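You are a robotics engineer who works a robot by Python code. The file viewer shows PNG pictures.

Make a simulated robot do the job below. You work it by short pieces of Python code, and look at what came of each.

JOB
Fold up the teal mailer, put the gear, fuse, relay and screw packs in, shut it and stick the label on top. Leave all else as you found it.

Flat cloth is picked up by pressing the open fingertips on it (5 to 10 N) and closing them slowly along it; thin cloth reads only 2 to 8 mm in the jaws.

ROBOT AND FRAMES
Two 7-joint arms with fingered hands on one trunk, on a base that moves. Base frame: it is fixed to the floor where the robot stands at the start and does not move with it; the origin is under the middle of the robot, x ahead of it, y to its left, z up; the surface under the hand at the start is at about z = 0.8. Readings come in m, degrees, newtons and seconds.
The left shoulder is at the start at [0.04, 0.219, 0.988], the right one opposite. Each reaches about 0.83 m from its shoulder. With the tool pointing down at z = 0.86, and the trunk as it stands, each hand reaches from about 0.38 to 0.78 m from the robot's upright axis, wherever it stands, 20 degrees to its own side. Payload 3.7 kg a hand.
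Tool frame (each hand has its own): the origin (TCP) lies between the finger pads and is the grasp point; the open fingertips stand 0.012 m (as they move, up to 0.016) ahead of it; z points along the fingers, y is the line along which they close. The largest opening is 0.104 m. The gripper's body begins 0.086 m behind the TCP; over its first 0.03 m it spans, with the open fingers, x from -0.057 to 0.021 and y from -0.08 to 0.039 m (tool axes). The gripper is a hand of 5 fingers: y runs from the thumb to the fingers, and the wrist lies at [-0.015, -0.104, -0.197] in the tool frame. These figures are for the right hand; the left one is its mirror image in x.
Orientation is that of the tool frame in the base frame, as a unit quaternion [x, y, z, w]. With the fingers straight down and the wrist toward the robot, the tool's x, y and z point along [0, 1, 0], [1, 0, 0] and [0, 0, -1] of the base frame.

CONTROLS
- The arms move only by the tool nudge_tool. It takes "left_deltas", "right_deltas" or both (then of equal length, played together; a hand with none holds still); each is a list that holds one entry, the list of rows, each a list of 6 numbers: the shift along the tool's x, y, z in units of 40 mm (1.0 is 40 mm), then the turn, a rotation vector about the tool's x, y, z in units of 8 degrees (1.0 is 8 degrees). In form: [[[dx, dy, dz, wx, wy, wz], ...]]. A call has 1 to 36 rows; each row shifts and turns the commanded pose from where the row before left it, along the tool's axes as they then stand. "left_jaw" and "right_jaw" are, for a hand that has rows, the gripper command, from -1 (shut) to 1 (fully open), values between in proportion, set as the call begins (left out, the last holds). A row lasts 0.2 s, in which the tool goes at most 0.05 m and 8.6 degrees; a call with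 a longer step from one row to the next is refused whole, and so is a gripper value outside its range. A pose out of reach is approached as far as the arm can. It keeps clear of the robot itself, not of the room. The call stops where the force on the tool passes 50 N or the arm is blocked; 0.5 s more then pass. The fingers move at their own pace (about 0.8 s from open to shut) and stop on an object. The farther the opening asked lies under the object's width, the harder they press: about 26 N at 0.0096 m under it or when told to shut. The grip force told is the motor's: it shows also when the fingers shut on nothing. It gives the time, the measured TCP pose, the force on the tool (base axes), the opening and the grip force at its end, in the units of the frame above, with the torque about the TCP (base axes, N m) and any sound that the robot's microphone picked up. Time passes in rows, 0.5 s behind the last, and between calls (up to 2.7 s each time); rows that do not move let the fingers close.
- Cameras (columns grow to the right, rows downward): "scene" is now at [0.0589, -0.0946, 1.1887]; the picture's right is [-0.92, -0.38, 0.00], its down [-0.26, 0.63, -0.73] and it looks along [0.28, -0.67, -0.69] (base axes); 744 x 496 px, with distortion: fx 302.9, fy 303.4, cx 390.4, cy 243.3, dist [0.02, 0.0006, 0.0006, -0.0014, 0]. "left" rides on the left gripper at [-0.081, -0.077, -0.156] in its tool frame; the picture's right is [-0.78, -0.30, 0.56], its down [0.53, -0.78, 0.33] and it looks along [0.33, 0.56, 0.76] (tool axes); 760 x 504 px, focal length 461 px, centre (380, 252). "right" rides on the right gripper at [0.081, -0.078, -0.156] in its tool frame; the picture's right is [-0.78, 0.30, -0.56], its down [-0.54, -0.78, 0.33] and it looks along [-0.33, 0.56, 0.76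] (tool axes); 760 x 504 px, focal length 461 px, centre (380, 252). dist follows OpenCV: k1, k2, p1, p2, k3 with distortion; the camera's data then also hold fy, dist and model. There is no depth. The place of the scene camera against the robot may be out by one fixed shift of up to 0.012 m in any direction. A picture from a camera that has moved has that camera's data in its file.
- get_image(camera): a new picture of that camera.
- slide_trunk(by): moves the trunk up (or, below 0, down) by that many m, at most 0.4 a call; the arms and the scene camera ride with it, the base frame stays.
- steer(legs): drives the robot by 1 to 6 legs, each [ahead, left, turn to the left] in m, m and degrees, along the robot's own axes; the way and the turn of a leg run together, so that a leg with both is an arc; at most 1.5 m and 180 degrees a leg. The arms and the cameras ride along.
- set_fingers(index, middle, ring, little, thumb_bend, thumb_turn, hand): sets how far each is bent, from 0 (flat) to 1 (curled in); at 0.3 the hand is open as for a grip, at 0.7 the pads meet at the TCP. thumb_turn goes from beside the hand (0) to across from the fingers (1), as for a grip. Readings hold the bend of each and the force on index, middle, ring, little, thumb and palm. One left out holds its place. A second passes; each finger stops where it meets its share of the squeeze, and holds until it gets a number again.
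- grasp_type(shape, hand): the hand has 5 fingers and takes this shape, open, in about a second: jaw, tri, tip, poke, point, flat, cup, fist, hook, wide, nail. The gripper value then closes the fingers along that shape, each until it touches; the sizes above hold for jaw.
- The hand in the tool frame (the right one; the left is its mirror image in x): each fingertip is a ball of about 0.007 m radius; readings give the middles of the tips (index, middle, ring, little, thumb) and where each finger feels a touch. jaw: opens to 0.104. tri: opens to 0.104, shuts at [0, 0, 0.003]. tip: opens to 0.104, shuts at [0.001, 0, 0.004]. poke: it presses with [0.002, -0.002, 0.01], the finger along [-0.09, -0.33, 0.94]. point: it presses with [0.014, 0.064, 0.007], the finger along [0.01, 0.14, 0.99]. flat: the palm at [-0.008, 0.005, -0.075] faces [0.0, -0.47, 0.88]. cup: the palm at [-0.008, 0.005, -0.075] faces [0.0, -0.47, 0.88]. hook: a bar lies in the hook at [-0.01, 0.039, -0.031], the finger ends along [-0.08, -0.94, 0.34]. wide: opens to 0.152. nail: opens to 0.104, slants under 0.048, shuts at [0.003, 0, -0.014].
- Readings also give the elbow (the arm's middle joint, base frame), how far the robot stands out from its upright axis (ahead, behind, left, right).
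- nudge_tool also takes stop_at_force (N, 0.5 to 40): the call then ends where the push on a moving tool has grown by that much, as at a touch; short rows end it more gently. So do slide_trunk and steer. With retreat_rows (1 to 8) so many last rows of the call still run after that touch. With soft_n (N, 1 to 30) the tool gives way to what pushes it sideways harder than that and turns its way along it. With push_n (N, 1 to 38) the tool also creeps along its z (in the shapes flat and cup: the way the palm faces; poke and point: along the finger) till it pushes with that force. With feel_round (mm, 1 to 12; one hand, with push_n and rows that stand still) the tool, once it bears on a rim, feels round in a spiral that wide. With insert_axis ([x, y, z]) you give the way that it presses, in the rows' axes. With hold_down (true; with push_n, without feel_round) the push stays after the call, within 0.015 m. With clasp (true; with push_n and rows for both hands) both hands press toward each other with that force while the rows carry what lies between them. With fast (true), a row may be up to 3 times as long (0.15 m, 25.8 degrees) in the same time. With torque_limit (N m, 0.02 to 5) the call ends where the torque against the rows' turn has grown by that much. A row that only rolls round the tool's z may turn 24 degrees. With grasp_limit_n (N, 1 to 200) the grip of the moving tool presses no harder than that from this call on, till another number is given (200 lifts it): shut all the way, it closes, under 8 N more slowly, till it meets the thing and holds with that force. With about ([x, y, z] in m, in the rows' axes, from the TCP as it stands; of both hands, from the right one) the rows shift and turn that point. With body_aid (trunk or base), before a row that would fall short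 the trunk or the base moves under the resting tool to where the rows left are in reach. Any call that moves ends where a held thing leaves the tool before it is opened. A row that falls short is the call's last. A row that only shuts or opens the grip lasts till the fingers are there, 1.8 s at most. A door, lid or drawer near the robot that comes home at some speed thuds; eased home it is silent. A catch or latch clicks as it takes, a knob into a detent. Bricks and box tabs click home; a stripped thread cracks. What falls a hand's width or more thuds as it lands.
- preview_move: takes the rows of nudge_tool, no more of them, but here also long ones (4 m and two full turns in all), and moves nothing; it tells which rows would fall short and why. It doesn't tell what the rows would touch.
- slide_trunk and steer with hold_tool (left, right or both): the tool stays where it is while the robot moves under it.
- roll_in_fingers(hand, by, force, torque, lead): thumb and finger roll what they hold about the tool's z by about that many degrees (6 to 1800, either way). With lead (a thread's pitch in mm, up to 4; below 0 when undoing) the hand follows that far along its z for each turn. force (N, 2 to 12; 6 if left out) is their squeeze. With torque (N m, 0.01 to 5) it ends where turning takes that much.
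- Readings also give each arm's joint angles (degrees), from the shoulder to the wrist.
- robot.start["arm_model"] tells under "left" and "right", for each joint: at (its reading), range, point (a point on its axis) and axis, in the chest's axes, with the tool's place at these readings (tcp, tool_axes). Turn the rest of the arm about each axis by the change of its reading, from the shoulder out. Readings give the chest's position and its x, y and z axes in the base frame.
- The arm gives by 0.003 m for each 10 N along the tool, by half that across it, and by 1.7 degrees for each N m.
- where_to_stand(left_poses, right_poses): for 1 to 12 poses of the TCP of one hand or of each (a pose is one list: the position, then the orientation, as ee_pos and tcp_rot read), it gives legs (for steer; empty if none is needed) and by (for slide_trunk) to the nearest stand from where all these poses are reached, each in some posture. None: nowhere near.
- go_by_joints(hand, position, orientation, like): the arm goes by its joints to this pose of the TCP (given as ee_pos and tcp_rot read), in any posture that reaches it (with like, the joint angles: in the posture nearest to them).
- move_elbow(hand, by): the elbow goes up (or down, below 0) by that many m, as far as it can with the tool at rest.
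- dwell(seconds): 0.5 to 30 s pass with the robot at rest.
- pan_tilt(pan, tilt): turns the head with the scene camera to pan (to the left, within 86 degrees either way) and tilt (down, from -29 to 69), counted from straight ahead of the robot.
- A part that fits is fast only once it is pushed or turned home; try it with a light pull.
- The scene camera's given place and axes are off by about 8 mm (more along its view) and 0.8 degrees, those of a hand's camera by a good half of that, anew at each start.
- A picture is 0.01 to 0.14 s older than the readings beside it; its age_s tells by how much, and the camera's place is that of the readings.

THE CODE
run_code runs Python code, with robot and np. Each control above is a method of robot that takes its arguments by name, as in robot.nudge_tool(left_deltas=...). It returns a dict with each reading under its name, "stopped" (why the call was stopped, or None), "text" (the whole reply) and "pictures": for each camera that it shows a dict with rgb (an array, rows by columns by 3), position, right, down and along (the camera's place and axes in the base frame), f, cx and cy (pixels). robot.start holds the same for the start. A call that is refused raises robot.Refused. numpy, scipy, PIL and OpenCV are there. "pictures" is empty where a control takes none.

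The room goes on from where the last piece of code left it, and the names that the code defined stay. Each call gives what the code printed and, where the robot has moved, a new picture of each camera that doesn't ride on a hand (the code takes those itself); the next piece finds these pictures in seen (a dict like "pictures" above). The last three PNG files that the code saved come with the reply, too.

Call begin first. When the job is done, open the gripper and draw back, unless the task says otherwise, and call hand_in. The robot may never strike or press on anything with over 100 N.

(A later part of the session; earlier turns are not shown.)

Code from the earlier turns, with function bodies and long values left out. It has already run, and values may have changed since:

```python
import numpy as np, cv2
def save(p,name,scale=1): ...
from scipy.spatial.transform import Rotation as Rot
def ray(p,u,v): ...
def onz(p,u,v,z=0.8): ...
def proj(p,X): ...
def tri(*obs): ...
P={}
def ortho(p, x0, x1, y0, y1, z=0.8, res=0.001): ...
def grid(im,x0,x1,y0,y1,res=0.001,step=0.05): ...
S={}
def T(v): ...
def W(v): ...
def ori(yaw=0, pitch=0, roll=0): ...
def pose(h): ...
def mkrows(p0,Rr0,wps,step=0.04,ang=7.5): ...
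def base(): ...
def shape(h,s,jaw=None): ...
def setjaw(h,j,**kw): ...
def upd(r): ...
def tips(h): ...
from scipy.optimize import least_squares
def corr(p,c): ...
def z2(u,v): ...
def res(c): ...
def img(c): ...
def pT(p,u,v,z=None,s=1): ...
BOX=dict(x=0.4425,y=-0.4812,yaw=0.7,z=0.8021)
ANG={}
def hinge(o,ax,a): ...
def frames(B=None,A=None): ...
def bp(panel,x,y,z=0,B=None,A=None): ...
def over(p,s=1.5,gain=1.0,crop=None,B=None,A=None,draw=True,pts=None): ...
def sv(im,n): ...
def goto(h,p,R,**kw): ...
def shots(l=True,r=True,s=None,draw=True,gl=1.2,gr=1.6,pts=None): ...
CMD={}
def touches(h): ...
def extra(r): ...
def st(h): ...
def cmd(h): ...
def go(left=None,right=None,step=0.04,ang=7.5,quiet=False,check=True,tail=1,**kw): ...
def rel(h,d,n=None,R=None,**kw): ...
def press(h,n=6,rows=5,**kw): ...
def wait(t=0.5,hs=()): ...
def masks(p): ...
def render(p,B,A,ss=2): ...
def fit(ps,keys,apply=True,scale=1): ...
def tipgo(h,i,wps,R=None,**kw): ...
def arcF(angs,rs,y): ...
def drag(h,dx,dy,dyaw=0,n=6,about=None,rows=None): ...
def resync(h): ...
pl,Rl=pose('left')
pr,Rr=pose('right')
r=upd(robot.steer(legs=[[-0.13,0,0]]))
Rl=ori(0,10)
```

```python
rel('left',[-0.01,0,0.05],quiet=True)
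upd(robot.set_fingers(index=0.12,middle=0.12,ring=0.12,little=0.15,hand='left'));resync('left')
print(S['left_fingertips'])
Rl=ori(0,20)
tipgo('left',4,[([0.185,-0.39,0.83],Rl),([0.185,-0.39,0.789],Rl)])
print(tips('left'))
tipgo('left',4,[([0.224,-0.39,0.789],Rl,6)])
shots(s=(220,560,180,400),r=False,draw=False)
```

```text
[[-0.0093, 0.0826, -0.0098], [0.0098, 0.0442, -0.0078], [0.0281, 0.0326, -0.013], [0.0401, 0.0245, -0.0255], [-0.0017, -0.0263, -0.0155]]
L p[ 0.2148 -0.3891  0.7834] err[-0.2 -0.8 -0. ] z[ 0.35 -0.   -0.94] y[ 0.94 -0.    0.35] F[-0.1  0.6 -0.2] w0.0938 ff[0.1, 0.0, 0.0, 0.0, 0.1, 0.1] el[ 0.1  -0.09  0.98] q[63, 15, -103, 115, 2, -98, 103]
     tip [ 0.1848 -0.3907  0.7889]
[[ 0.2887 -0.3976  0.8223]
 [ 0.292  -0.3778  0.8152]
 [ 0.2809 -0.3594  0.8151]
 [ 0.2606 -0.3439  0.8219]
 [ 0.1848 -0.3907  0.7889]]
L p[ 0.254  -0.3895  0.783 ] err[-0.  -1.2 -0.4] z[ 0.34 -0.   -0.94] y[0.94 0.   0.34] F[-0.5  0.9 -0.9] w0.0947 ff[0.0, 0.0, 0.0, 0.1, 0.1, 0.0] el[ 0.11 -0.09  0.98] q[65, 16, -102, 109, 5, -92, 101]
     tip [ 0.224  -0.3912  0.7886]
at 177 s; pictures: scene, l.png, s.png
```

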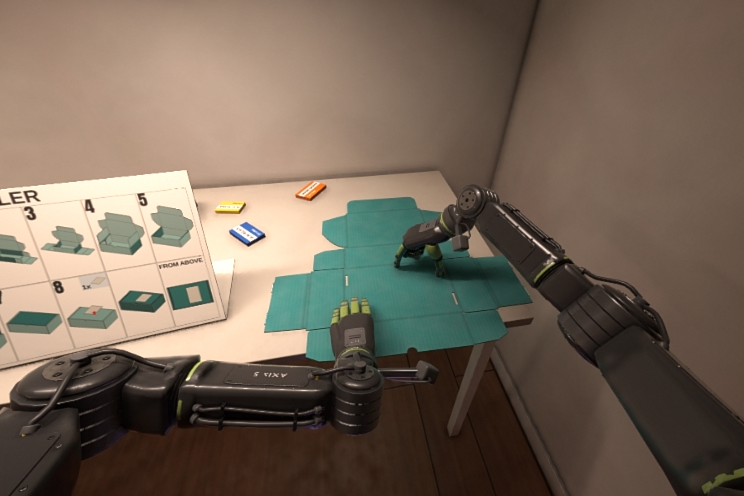

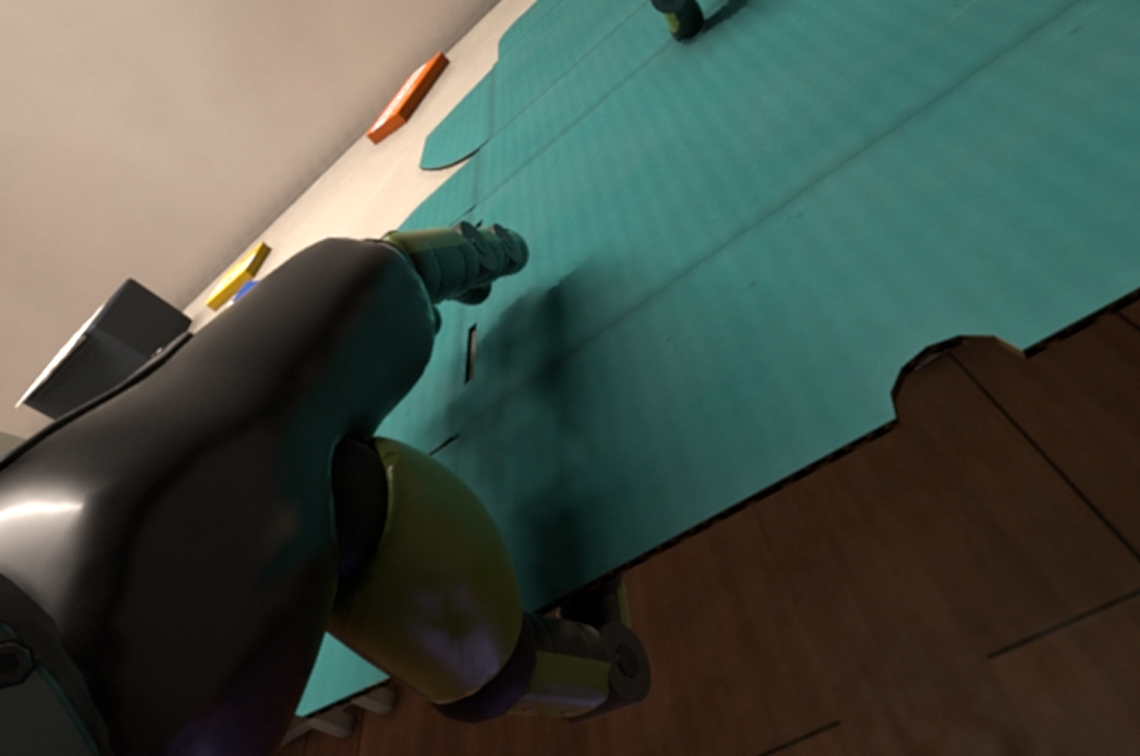

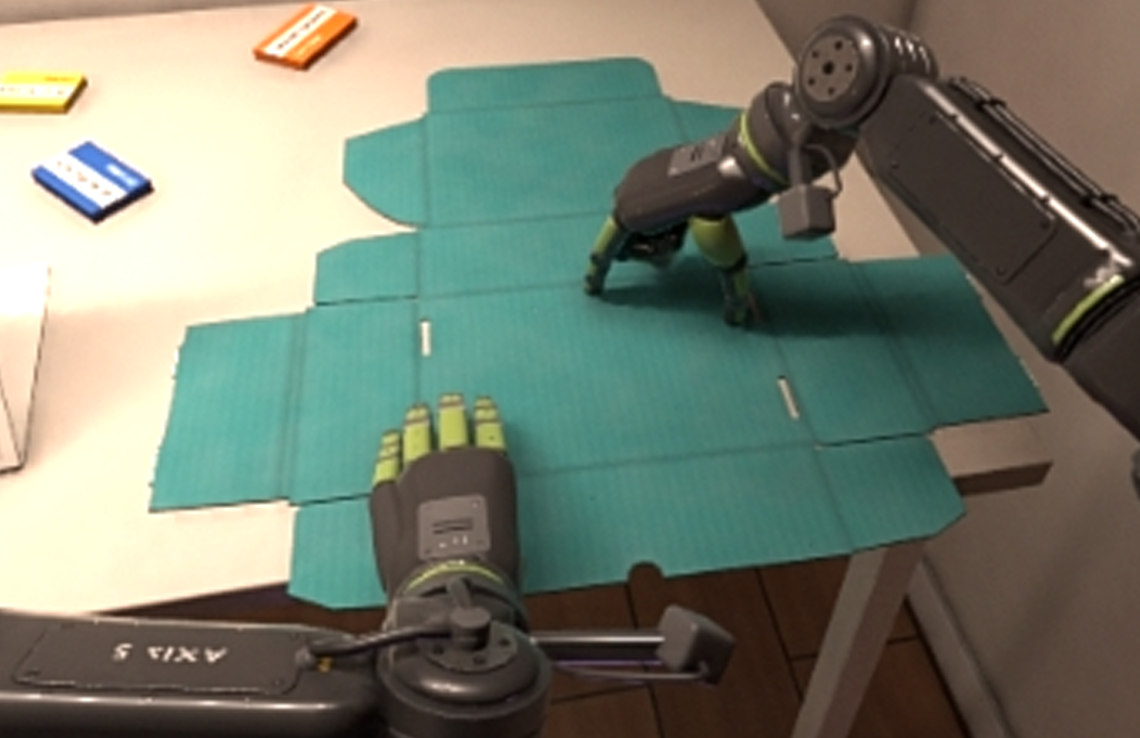

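```python
fit([P['l'],P['s']],['x','y','yaw'])
def ppt(panel,ang,x,y,off,**A):
    """point in the table frame at (x,y) of a panel, off above(+)/below(-) its inner face, for given angles"""
    AA=dict(ANG);AA.update(A)
    if ang is not None: AA[panel]=ang
    return bp(panel,x,y,off,A=AA)
def sweepF(a0,a1,r=0.063,y=0.09,d=5):
    n=max(1,int(abs(a1-a0)/d))
    return [(ppt('F',a,-.082-r,y,-0.0085),None,1) for a in np.linspace(a0,a1,n+1)[1:]]
tipgo('left',4,sweepF(-5,50))
P['s']=img('scene');P['l']=img('left');ANG['F']=50;fit([P['l'],P['s']],['F','x'],scale=2)
a=over(P['s'],s=3,crop=(220,560,220,400))
tipgo('left',4,sweepF(50,5))
P['s']=img('scene');P['l']=img('left');ANG['F']=25;fit([P['l'],P['s']],['F','x'],scale=3)
sv(np.vstack([a,over(P['s'],s=3,crop=(220,560,220,400))]),'s.png');sv(over(P['l'],gain=1.3),'l.png')
```

```text
fit cost 8821 -> 8508 {'x': 0.3723, 'y': -0.4816, 'yaw': -1.0}
L p[ 0.2761 -0.3881  0.8402] err[ 1.3 -0.3  0.9] z[ 0.34 -0.   -0.94] y[ 0.94 -0.    0.34] F[-3.6  1.7 -2.6] w0.0979 ff[0.0, 0.0, 0.0, 0.1, 5.3, 0.1] el[ 0.12 -0.08  1.02] q[71, 17, -96, 111, 12, -92, 97]
     touch [(4, array([-0.0003, -0.0262, -0.0185]), array([ 0.2451, -0.3882,  0.8486]))]
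     tip [ 0.2438 -0.3886  0.8434]
fit cost 41570 -> 26259 {'F': 128.1, 'x': 0.3481}
L p[ 0.2363 -0.3907  0.7961] err[ 0.  -2.2  0.2] z[ 0.35 -0.   -0.94] y[ 0.94 -0.    0.35] F[ 0.   1.  -0.5] w0.0942 ff[0.0, 0.0, 0.1, 0.0, 0.0, 0.0] el[ 0.11 -0.09  0.99] q[66, 15, -102, 113, 6, -96, 102]
     tip [ 0.2068 -0.3926  0.8005]
fit cost 25138 -> 9206 {'F': -7.6, 'x': 0.3802}
at 189 s; pictures: scene, s.png, l.png
```

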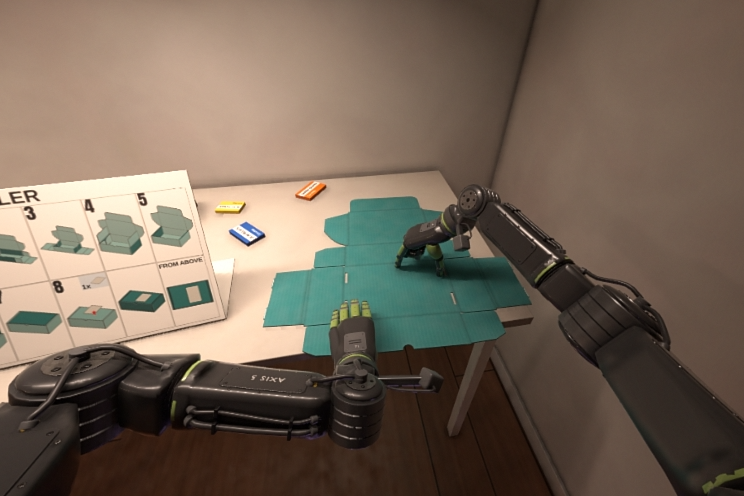

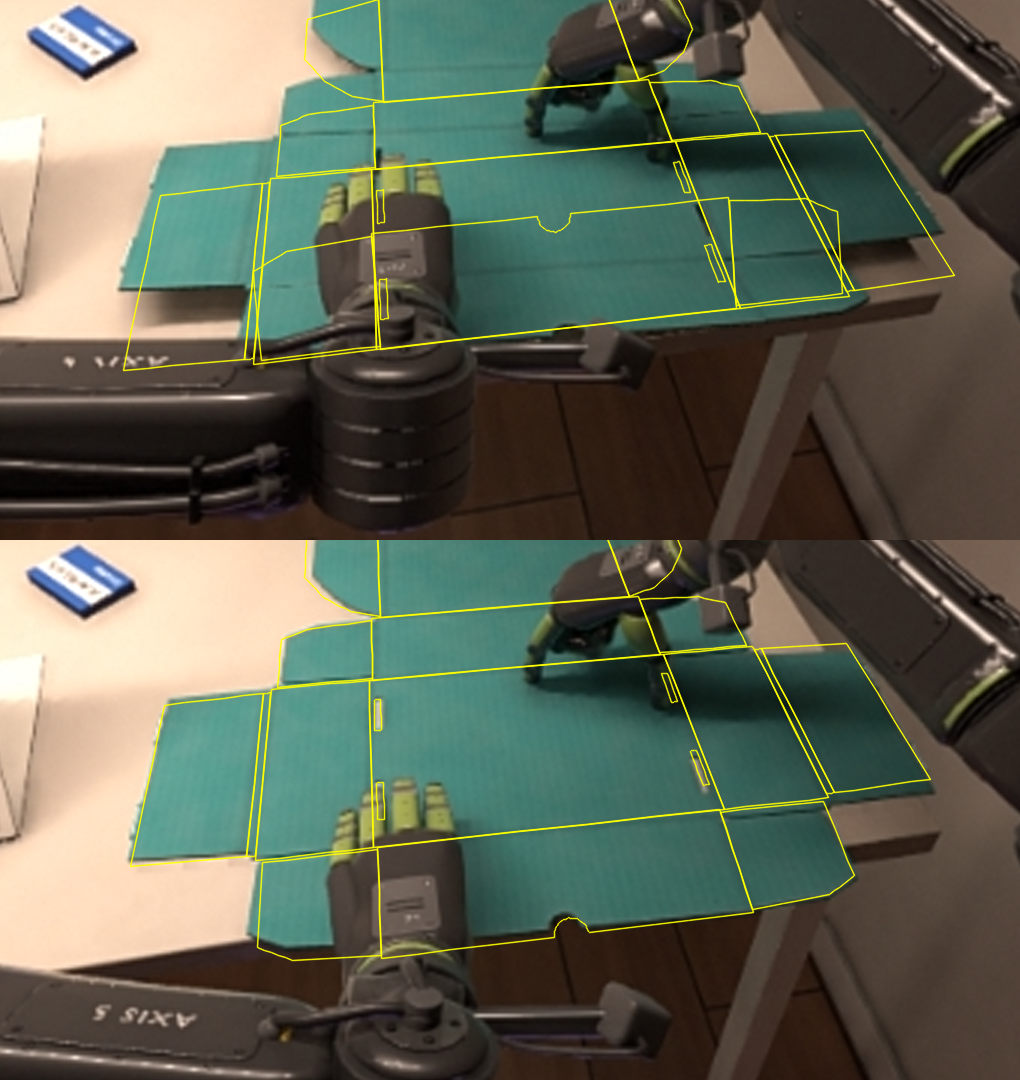

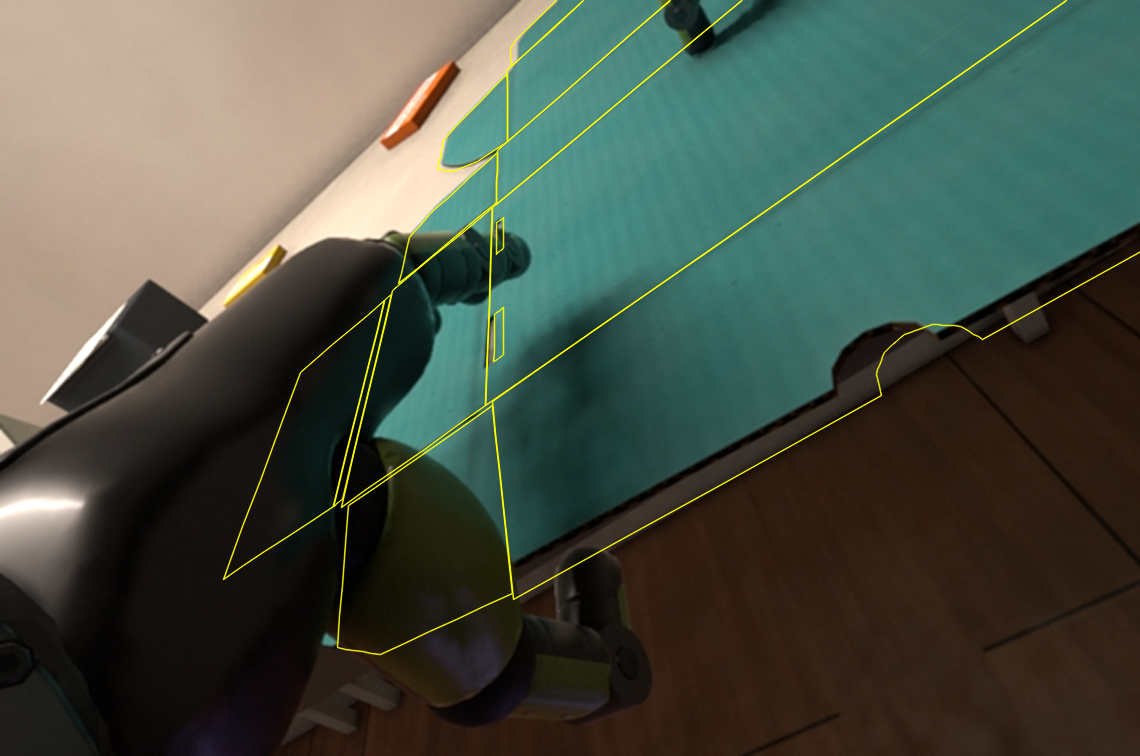

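```python
def masks(p):
    a=cv2.GaussianBlur(p['rgb'].astype(np.float32),(0,0),0.6);r,g,b=a[...,0],a[...,1],a[...,2]
    teal=(g>r*1.3)&(b>r*1.2)&(g>30)&(b>0.75*g)&(b<1.2*g)
    tab=((r>g*1.05)&(g>=b*0.98)&(r>95)&(g>r*0.7))|((r>1.38*g)&(r>30)&(g>b)&(r<120))
    return teal,tab
BOX.update(x=0.377,y=-0.482,yaw=-2);ANG['F']=10
fit([P['l'],P['s']],['x','y','yaw','F'])
def press(h,n=6,rows=5,hold=False,**kw):
    if hold: kw['hold_down']=True
    r=upd(robot.nudge_tool(**{h+'_deltas':[[[0]*6]*rows]},push_n=n,**kw));CMD.pop(h,None);extra(r);st(h);return r
def wrot(axis,deg): return Rot.from_euler(axis,deg,degrees=True).as_matrix()
tipgo('left',4,[([0.195,-0.39,0.80],None)],quiet=True)
rel('right',[0,0,0.03],quiet=True);resync('right')
Rh=wrot('y',12)@ori(90+BOX['yaw'],0);print(Rh[:,2])
c=bp('base',-.082+.03,-0.045,0.0085)
mid=lambda h:(np.array(S[h+'_fingertips'][0])+np.array(S[h+'_fingertips'][4]))/2
tipgo('right',mid('right'),[(c+[0,0,0.03],Rh),(c+[0,0,0.003],Rh)])
press('right',14,8,insert_axis=list(Rh.T@[0,0,-1.]))
print(tips('right'))
shots(s=(220,560,180,400),r=False)
```

```text
fit cost 19318 -> 5574 {'x': 0.3771, 'y': -0.48, 'yaw': -2.7, 'F': 0.3}
[-0.2079  0.     -0.9781]
R p[ 0.3238 -0.5176  0.8161] err[ 0.3  2.4 -0.2] z[-0.21 -0.   -0.98] y[ 0.05  1.   -0.01] F[ 0.1  0.5 -0.6] w0.0949 ff[0.0, 0.0, 0.0, 0.0, 0.1, 0.0] el[ 0.09 -0.71  0.99] q[60, 25, -47, 59, 89, -91, -59]
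     tip [ 0.3233 -0.52    0.8134]
R p[ 0.324  -0.5157  0.8118] z[-0.2   0.01 -0.98] y[ 0.05  1.   -0.  ] F[ 0.1 -0.2 14.7] w0.0971 ff[9.8, 0.0, 0.0, 0.0, 4.8, 0.0] el[ 0.09 -0.71  0.98] q[59, 24, -47, 57, 89, -90, -60]
     touch [(0, array([0.0003, 0.056 , 0.0083]), array([ 0.325 , -0.4597,  0.8035])), (4, array([ 0.0005, -0.0575,  0.008 ]), array([ 0.3189, -0.5731,  0.8043]))]
[[ 0.3245 -0.4607  0.809 ]
 [ 0.3429 -0.5202  0.86  ]
 [ 0.3599 -0.5241  0.865 ]
 [ 0.3718 -0.5263  0.8678]
 [ 0.3196 -0.5725  0.81  ]]
at 198 s; pictures: scene, l.png, s.png
```

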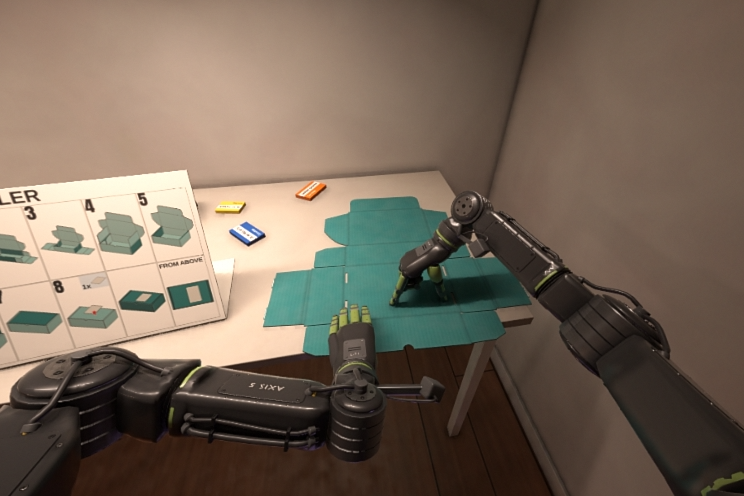

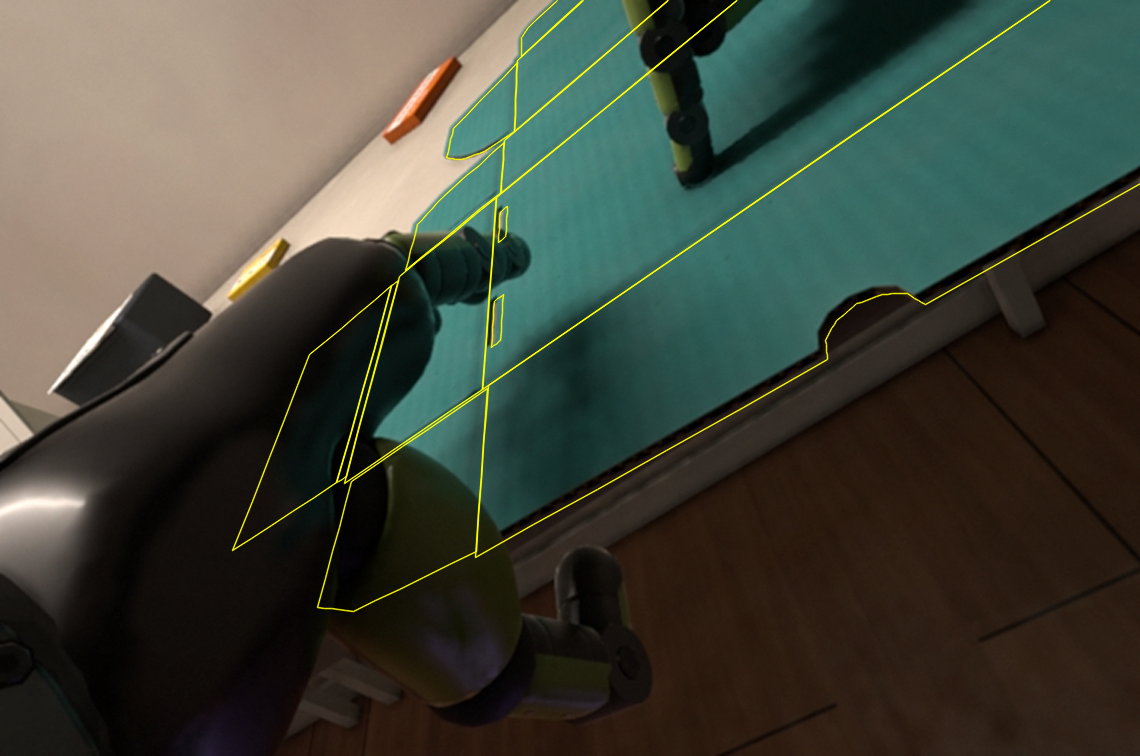

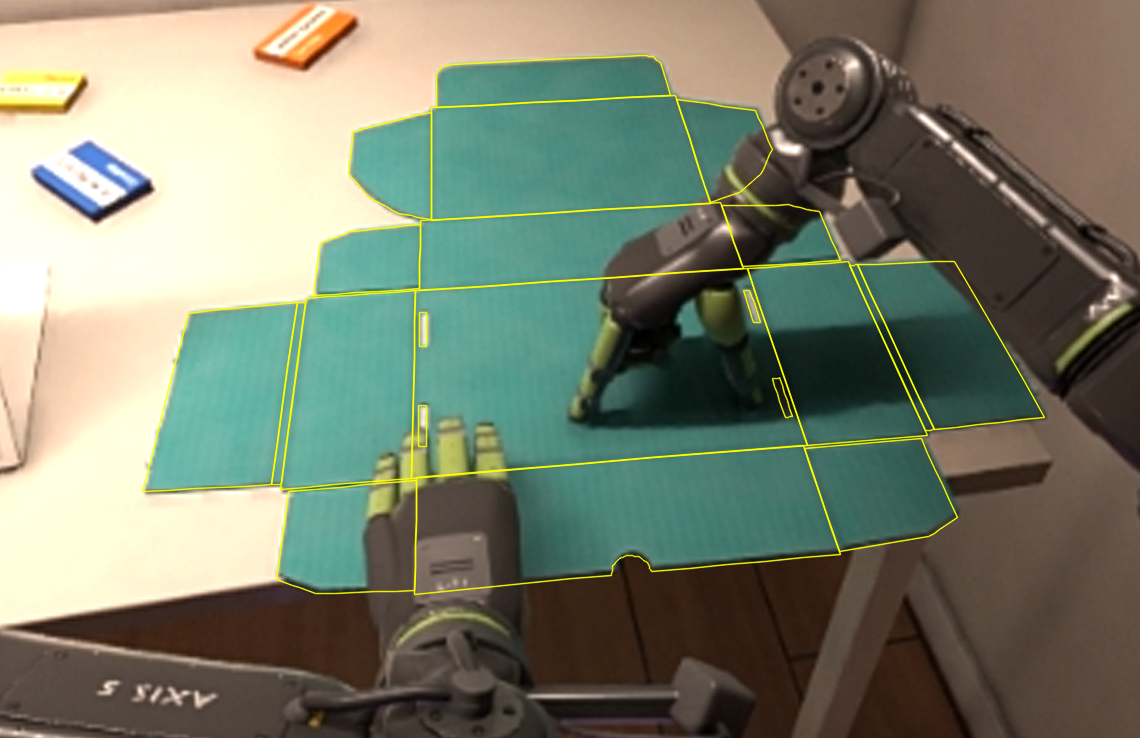

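```python
ANG['F']=0
yy=0.07
tipgo('left',4,[([0.195,-0.405,0.789],None),(ppt('F',-5,-.082-.063,yy,-0.0085),None,4)],quiet=True)
for a0,a1 in((-5,20),(20,45),(45,70),(70,95)):
    tipgo('left',4,sweepF(a0,a1,y=yy,d=4));print('  R',S['right_finger forces'],pose('right')[0])
ANG['F']=95
shots(s=(220,560,180,400),r=False)
```

```text
L p[ 0.2662 -0.4016  0.8106] err[-1.6 -0.3 -0.8] z[ 0.35 -0.   -0.94] y[0.94 0.   0.35] F[ 1.1  0.8 -4.7] w0.0962 ff[0.1, 0.1, 0.0, 0.0, 4.5, 0.0] el[ 0.12 -0.1   1.  ] q[68, 14, -99, 108, 8, -92, 99]
     touch [(4, array([-0.0017, -0.0241, -0.0178]), array([ 0.2374, -0.4033,  0.8189]))]
     tip [ 0.235  -0.4035  0.8137]
  R [9.3, 0.0, 0.0, 0.1, 4.8, 0.1] [ 0.3243 -0.5155  0.8116]
L p[ 0.2797 -0.4031  0.8371] err[ 0.4 -1.3 -0.2] z[ 0.35 -0.   -0.94] y[ 0.94 -0.    0.35] F[-1.3  0.9 -4.5] w0.0985 ff[0.0, 0.0, 0.0, 0.1, 5.1, 0.1] el[ 0.12 -0.09  1.01] q[71, 14, -96, 108, 12, -92, 97]
     touch [(4, array([-0.0003, -0.0256, -0.0162]), array([ 0.25  , -0.4034,  0.8433]))]
     tip [ 0.2471 -0.4044  0.8397]
  R [8.4, 0.1, 0.0, 0.0, 5.8, 0.1] [ 0.3242 -0.5157  0.8116]
L p[ 0.2996 -0.4054  0.8578] err[-2.  -2.   2.3] z[ 0.35 -0.   -0.94] y[ 0.94 -0.    0.35] F[-3.4  0.7 -2.5] w0.0981 ff[0.1, 0.0, 0.0, 0.0, 3.5, 0.0] el[ 0.13 -0.1   1.03] q[74, 14, -94, 106, 15, -90, 94]
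     touch [(4, array([-0.0008, -0.0236, -0.0147]), array([ 0.2724, -0.4061,  0.8633]))]
     tip [ 0.267  -0.4066  0.8604]
  R [7.6, 0.0, 0.0, 0.0, 7.0, 0.0] [ 0.3242 -0.5158  0.8118]
L p[ 0.3265 -0.4067  0.8653] err[-1.6 -2.   2.6] z[ 0.35 -0.01 -0.94] y[ 0.94 -0.    0.35] F[-3.8  0.1 -0.7] w0.0982 ff[0.1, 0.0, 0.1, 0.0, 3.8, 0.1] el[ 0.13 -0.1   1.03] q[74, 13, -92, 101, 16, -86, 91]
     touch [(4, array([ 0.0018, -0.0254, -0.0058]), array([ 0.3007, -0.4048,  0.8619]))]
     tip [ 0.294  -0.4079  0.8681]
  R [7.2, 0.1, 0.1, 0.0, 6.8, 0.0] [ 0.3244 -0.5156  0.8116]
at 207 s; pictures: scene, l.png, s.png
```

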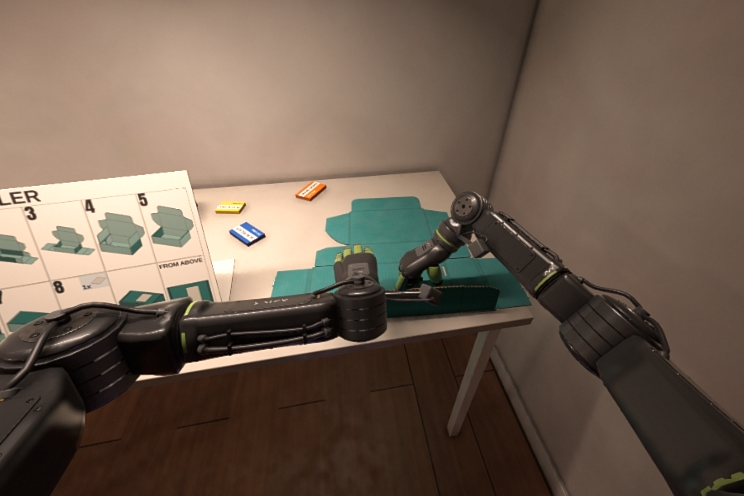

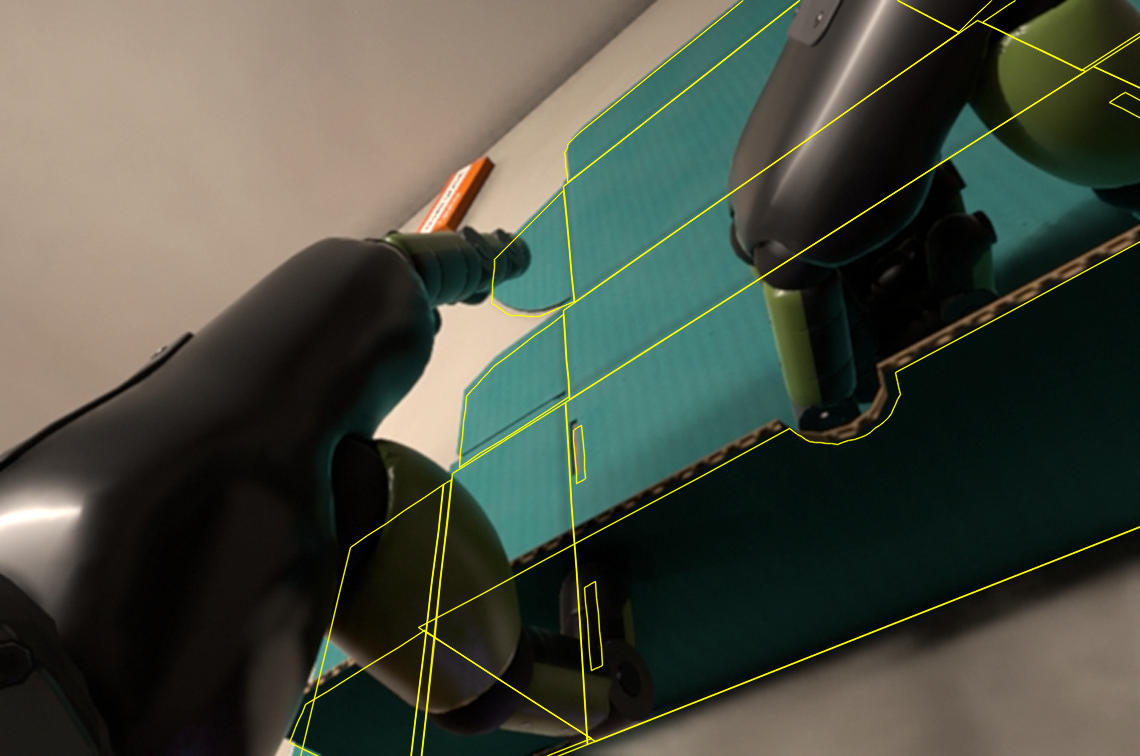

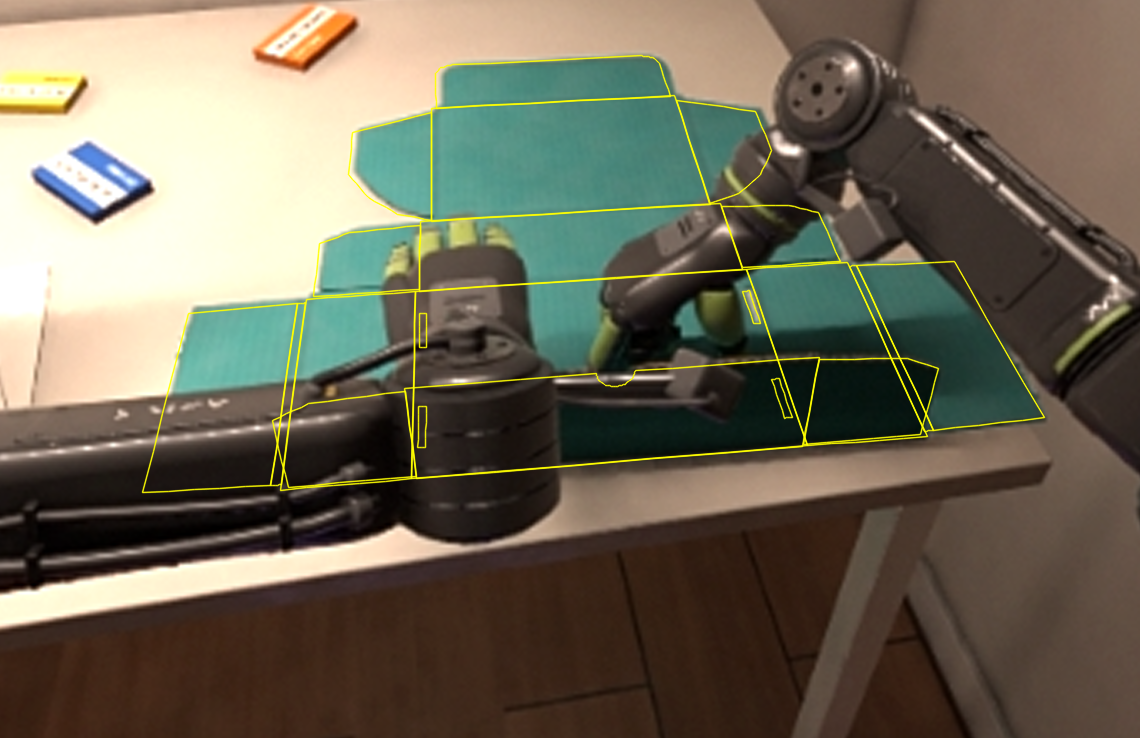

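```python
for a0,a1 in((95,85),(85,75),(75,65),(65,50)):
    tipgo('left',4,sweepF(a0,a1,y=yy,d=5))
P['s']=img('scene');P['l']=img('left');ANG['F']=70
def masks(p):
    a=cv2.GaussianBlur(p['rgb'].astype(np.float32),(0,0),0.6);r,g,b=a[...,0],a[...,1],a[...,2]
    teal=(g>r*1.3)&(b>r*1.2)&(g>30)&(b>0.75*g)&(b<1.2*g)|((g>r*2)&(g>12)&(b>0.7*g))
    tab=((r>g*1.05)&(g>=b*0.98)&(r>95)&(g>r*0.7))|((r>1.38*g)&(r>30)&(g>b)&(r<120))
    return teal,tab
shots(s=(220,560,180,400),r=False)
```

```text
L p[ 0.3164 -0.4045  0.8628] err[-0.8 -0.3  1.6] z[ 0.35 -0.01 -0.94] y[ 0.94 -0.    0.35] F[-2.1  0.2  0. ] w0.0958 ff[0.1, 0.0, 0.0, 0.0, 2.3, 0.1] el[ 0.13 -0.1   1.03] q[74, 14, -93, 103, 16, -88, 92]
     touch [(4, array([ 0.0015, -0.0217, -0.0087]), array([ 0.293 , -0.403 ,  0.8634]))]
     tip [ 0.2849 -0.4062  0.8665]
L p[ 0.3046 -0.4036  0.8573] err[-0.9 -0.4  0.4] z[ 0.35 -0.01 -0.94] y[ 0.94 -0.    0.35] F[-2.4  0.1  0.2] w0.095 ff[0.1, 0.1, 0.0, 0.0, 1.3, 0.1] el[ 0.13 -0.09  1.03] q[74, 14, -94, 105, 15, -89, 94]
     touch [(4, array([-0.0023, -0.0204, -0.0139]), array([ 0.2807, -0.4058,  0.8633]))]
     tip [ 0.2745 -0.4049  0.8618]
L p[ 0.2937 -0.403   0.8522] err[-0.7  0.1  1.3] z[ 0.35 -0.01 -0.94] y[ 0.94 -0.    0.35] F[-0.1 -0.2  0.5] w0.0945 ff[0.0, 0.0, 0.1, 0.0, 0.4, 0.0] el[ 0.13 -0.1   1.03] q[73, 14, -95, 106, 14, -91, 95]
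     touch [(4, array([-0.0015, -0.0187, -0.0161]), array([ 0.2706, -0.4044,  0.8608]))]
     tip [ 0.2635 -0.4043  0.8567]
L p[ 0.2802 -0.4041  0.8411] err[-1.5 -1.6  0.9] z[ 0.35 -0.01 -0.94] y[ 0.94 -0.    0.35] F[-0.4  0.4 -0.1] w0.0942 ff[0.0, 0.0, 0.1, 0.1, 0.0, 0.0] el[ 0.12 -0.1   1.01] q[71, 14, -96, 108, 12, -92, 96]
     tip [ 0.2504 -0.4055  0.8454]
at 212 s; pictures: scene, l.png, s.png
```

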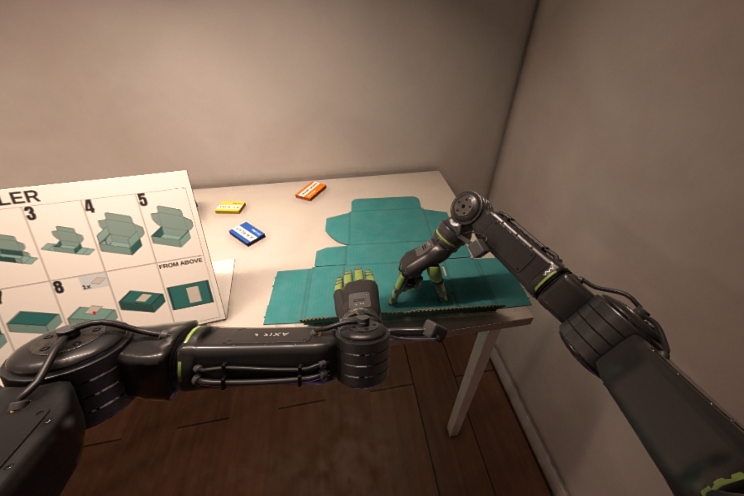

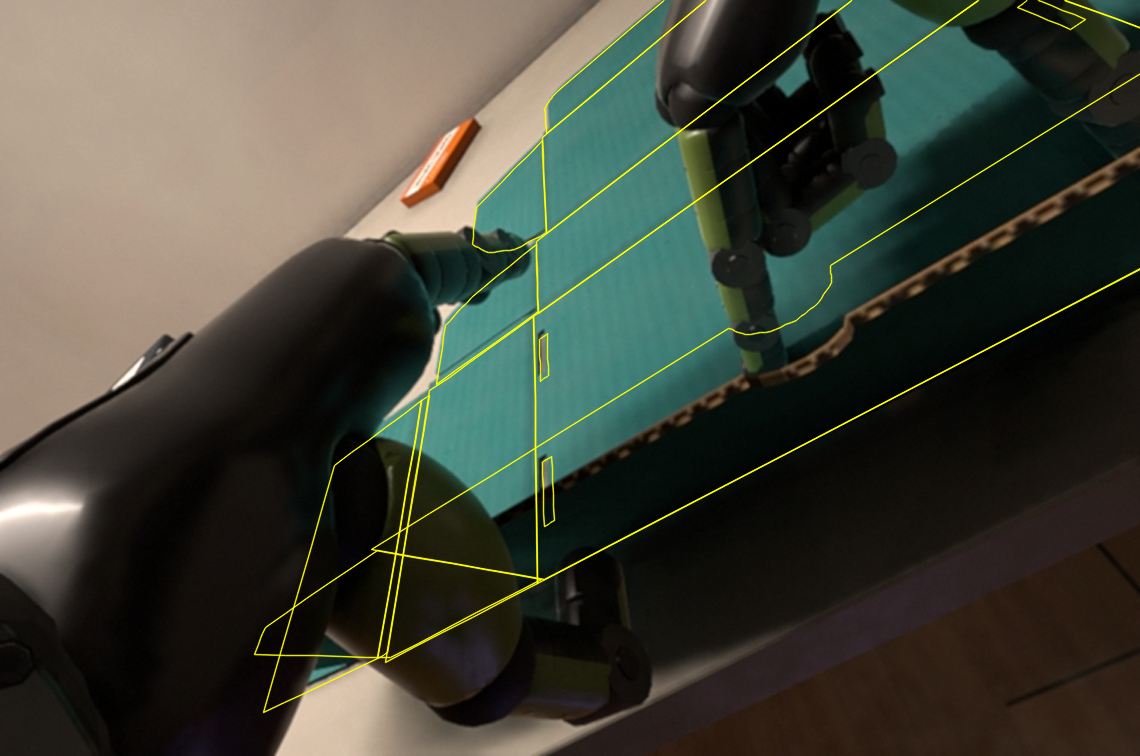

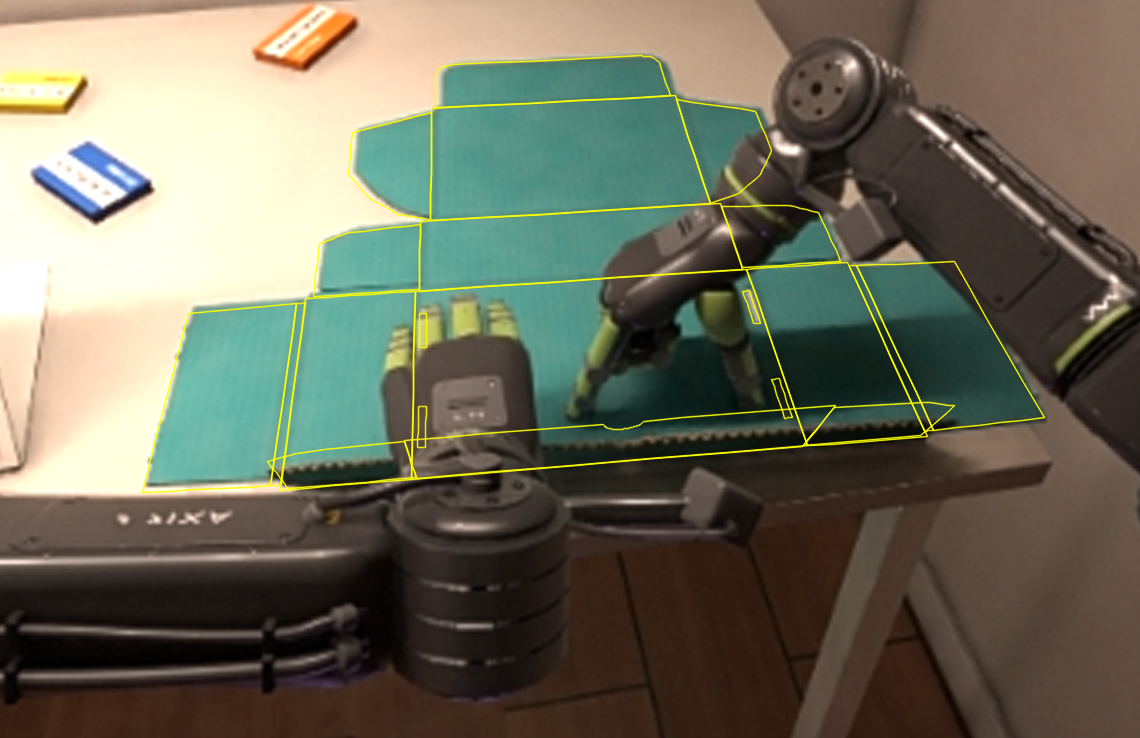

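```python
def solve(obs,keys,apply=True):
    """obs: (pic,u,v,scale,(ox,oy),panel,x,y)"""
    def f(v):
        B=dict(BOX);A=dict(ANG)
        for k,d in zip(keys,v):
            if k in B: B[k]=d
            else: A[k]=d
        return B,A
    def res(v):
        B,A=f(v);o=[]
        for p,u,vv,s,(ox,oy),pn,x,y in obs:
            o+=list(proj(p,W(bp(pn,x,y,0,B,A)))[0]-[(u+.5)/s-.5+ox,(vv+.5)/s-.5+oy])
        return np.array(o)
    v0=[BOX[k] if k in BOX else ANG.get(k,0) for k in keys]
    s=least_squares(res,v0,x_scale=[0.002 if k in('x','y','z') else 1 for k in keys]);B,A=f(s.x)
    print({k:round(float(x),4 if k in('x','y','z') else 1) for k,x in zip(keys,s.x)},'res',np.round(s.fun,1))
    if apply: BOX.update(B);ANG.update(A)
solve([(P['l'],850,322,1.5,(0,0),'F',-.159,-.0115),(P['l'],750,378,1.5,(0,0),'F',-.159,.0115)],['F'])
def hold(h,bx,by,Rh,n=14,up=0.03,lift=True):
    if lift:
        rel(h,[0,0,up],quiet=True);resync(h)
    c=bp('base',bx,by,0.0085)
    tipgo(h,mid(h),[(c+[0,0,up],Rh),(c+[0,0,0.003],Rh)],quiet=True)
    press(h,n,8,insert_axis=list(Rh.T@[0,0,-1.]))
hold('right',0.005,-0.045,Rh,16,0.015)
for a0,a1 in((50,95),(95,115),(115,129)):
    tipgo('left',4,sweepF(a0,a1,y=yy,d=4,r=0.060));print('  R',S['right_finger forces'],pose('right')[0])
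ANG['F']=128
shots(s=(220,560,180,400),r=False)
```

```text
{'F': 60.9} res [ 7.9 -5.4  2.4 -1. ]
R p[ 0.3808 -0.5241  0.8111] z[-0.2   0.01 -0.98] y[ 0.04  1.   -0.  ] F[-1.5 -2.9 15.4] w0.098 ff[7.0, 0.0, 0.0, 0.0, 8.7, 0.0] el[ 0.14 -0.62  1.05] q[75, 8, -48, 12, 86, -91, -84]
     touch [(0, array([-0.0012,  0.0569,  0.0078]), array([ 0.383 , -0.4672,  0.8032])), (4, array([-0.0018, -0.0602,  0.0081]), array([ 0.3783, -0.5842,  0.8028]))]
L p[ 0.3225 -0.4044  0.8615] err[-2.6  0.1  3.4] z[ 0.35 -0.   -0.94] y[ 0.94 -0.    0.35] F[-3.1  0.6  0.3] w0.097 ff[0.0, 0.0, 0.0, 0.0, 3.2, 0.1] el[ 0.13 -0.1   1.03] q[73, 13, -92, 101, 15, -86, 91]
     touch [(4, array([ 0.0019, -0.0243, -0.0069]), array([ 0.2973, -0.4024,  0.8595]))]
     tip [ 0.2901 -0.4059  0.8659]
  R [6.8, 0.1, 0.1, 0.0, 9.8, 0.0] [ 0.3816 -0.5242  0.8115]
L p[ 0.3456 -0.4053  0.8564] err[-2.9  0.1  1. ] z[ 0.35 -0.   -0.94] y[ 0.94 -0.    0.35] F[-4.2 -0.9  0.5] w0.0977 ff[0.1, 0.0, 0.0, 0.0, 3.5, 0.1] el[ 0.13 -0.1   1.03] q[74, 13, -92, 96, 17, -82, 90]
     touch [(4, array([ 0.0019, -0.0231, -0.0056]), array([ 0.322 , -0.4033,  0.8537]))]
     tip [ 0.3117 -0.4062  0.8599]
  R [6.0, 0.0, 0.0, 0.0, 10.0, 0.0] [ 0.3822 -0.5236  0.8106]
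L p[ 0.3624 -0.4071  0.8544] err[-1.2 -0.5  4. ] z[ 0.35 -0.01 -0.94] y[ 0.94 -0.    0.35] F[-4.6  1.1  1.7] w0.0975 ff[0.0, 0.0, 0.1, 0.1, 4.5, 0.0] el[ 0.13 -0.11  1.03] q[74, 12, -92, 92, 17, -79, 89]
     touch [(4, array([ 0.0013, -0.0237, -0.0077]), array([ 0.3375, -0.4058,  0.8534]))]
     tip [ 0.3298 -0.408   0.8581]
  R [5.2, 0.1, 0.1, 0.0, 9.9, 0.0] [ 0.3816 -0.5231  0.8104]
at 221 s; pictures: scene, l.png, s.png
```

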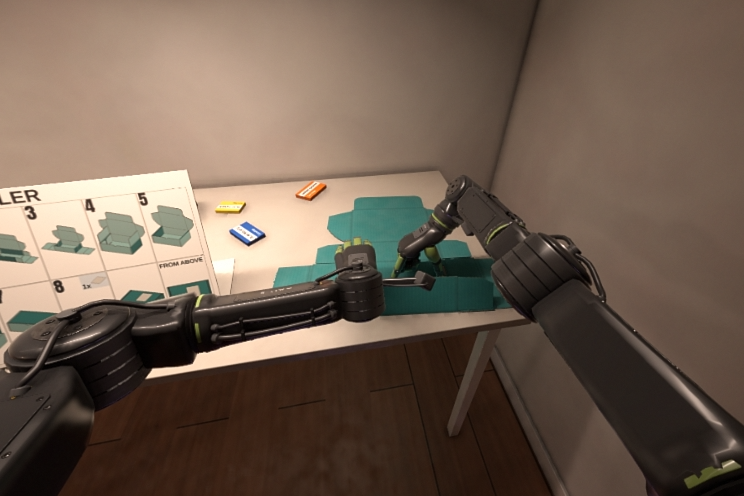

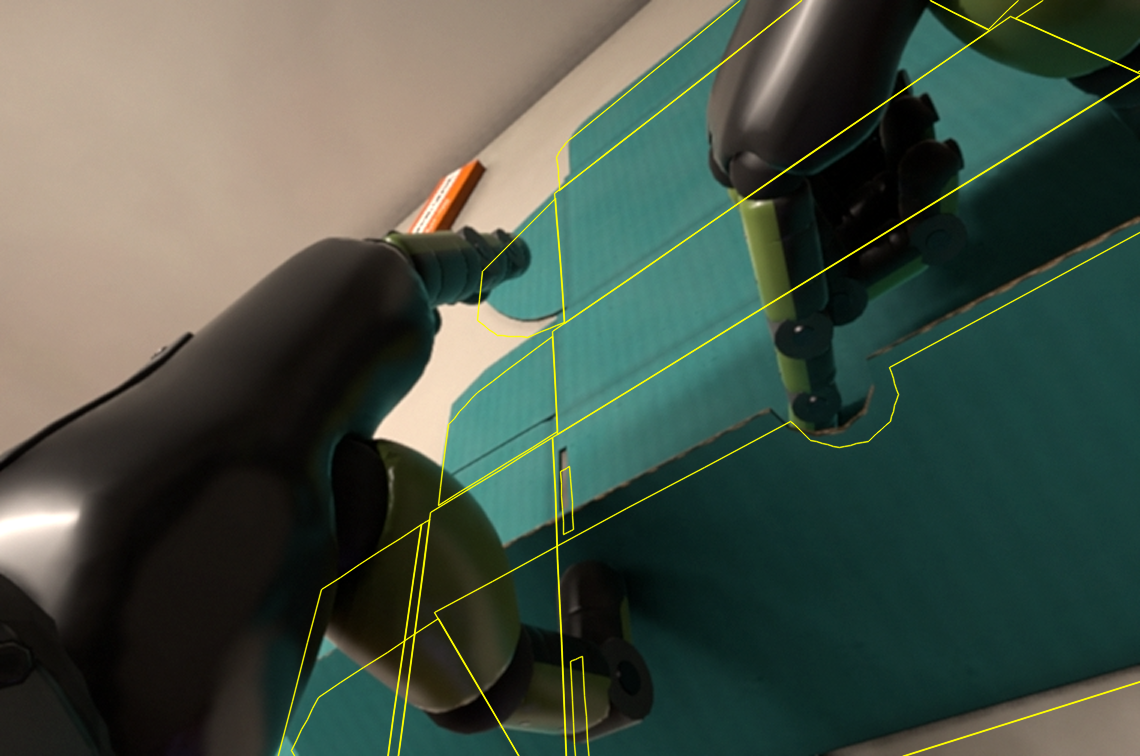

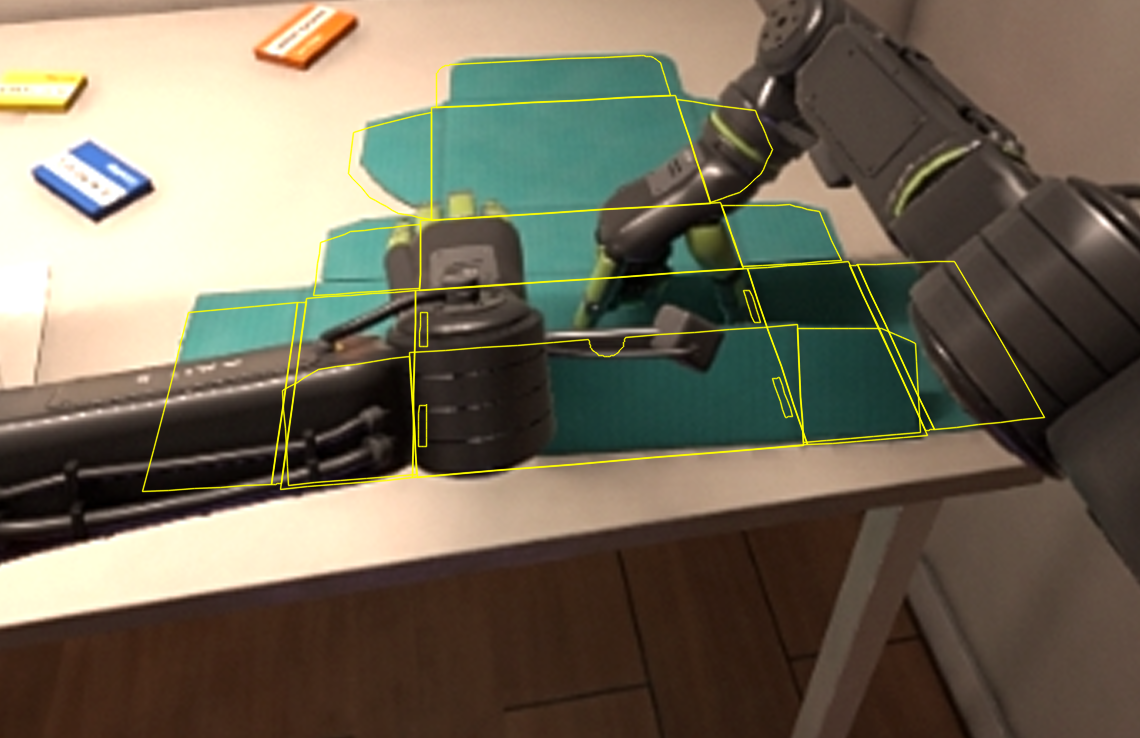

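```python
fit([P['l'],P['s']],['x','y','yaw'])
solve([(P['l'],868,357,1.5,(0,0),'F',-.159,-.0115),(P['l'],772,410,1.5,(0,0),'F',-.159,.0115)],['F'])
a=ANG['F']
tipgo('left',4,sweepF(a,135,y=yy,d=4,r=0.063));
P['la']=img('left');P['sa']=img('scene')
fit([P['la'],P['sa']],['x','y','yaw']);ANG['F']=130
sv(over(P['la'],gain=1.3),'a.png')
tipgo('left',4,sweepF(130,70,y=yy,d=8,r=0.063))
ANG['F']=90
shots(s=(220,560,180,400),r=False)
```

```text
fit cost 15087 -> 11510 {'x': 0.3816, 'y': -0.4778, 'yaw': -4.9}
{'F': 133.5} res [-1.7  2.4  0.5 -1. ]
L p[ 0.3764 -0.4049  0.8519] err[-0.5 -1.5  3.1] z[ 0.34 -0.01 -0.94] y[ 0.94 -0.    0.34] F[-4.6 -1.   1.6] w0.0975 ff[0.1, 0.1, 0.1, 0.0, 4.9, 0.0] el[ 0.13 -0.1   1.03] q[74, 12, -92, 89, 17, -77, 88]
     touch [(4, array([ 0.0018, -0.0243, -0.0072]), array([ 0.3511, -0.403 ,  0.8503]))]
     tip [ 0.3435 -0.405   0.8557]
fit cost 14121 -> 13553 {'x': 0.3832, 'y': -0.4768, 'yaw': -5.5}
L p[ 0.3108 -0.3955  0.8565] err[-0.9  0.6  2. ] z[ 0.35 -0.01 -0.94] y[0.94 0.   0.35] F[ 0.6 -0.4 -0.4] w0.0942 ff[0.0, 0.1, 0.0, 0.0, 0.1, 0.0] el[ 0.12 -0.09  1.03] q[73, 15, -93, 105, 14, -88, 92]
     tip [ 0.2815 -0.3971  0.8615]
at 224 s; pictures: scene, a.png, l.png, s.png
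```

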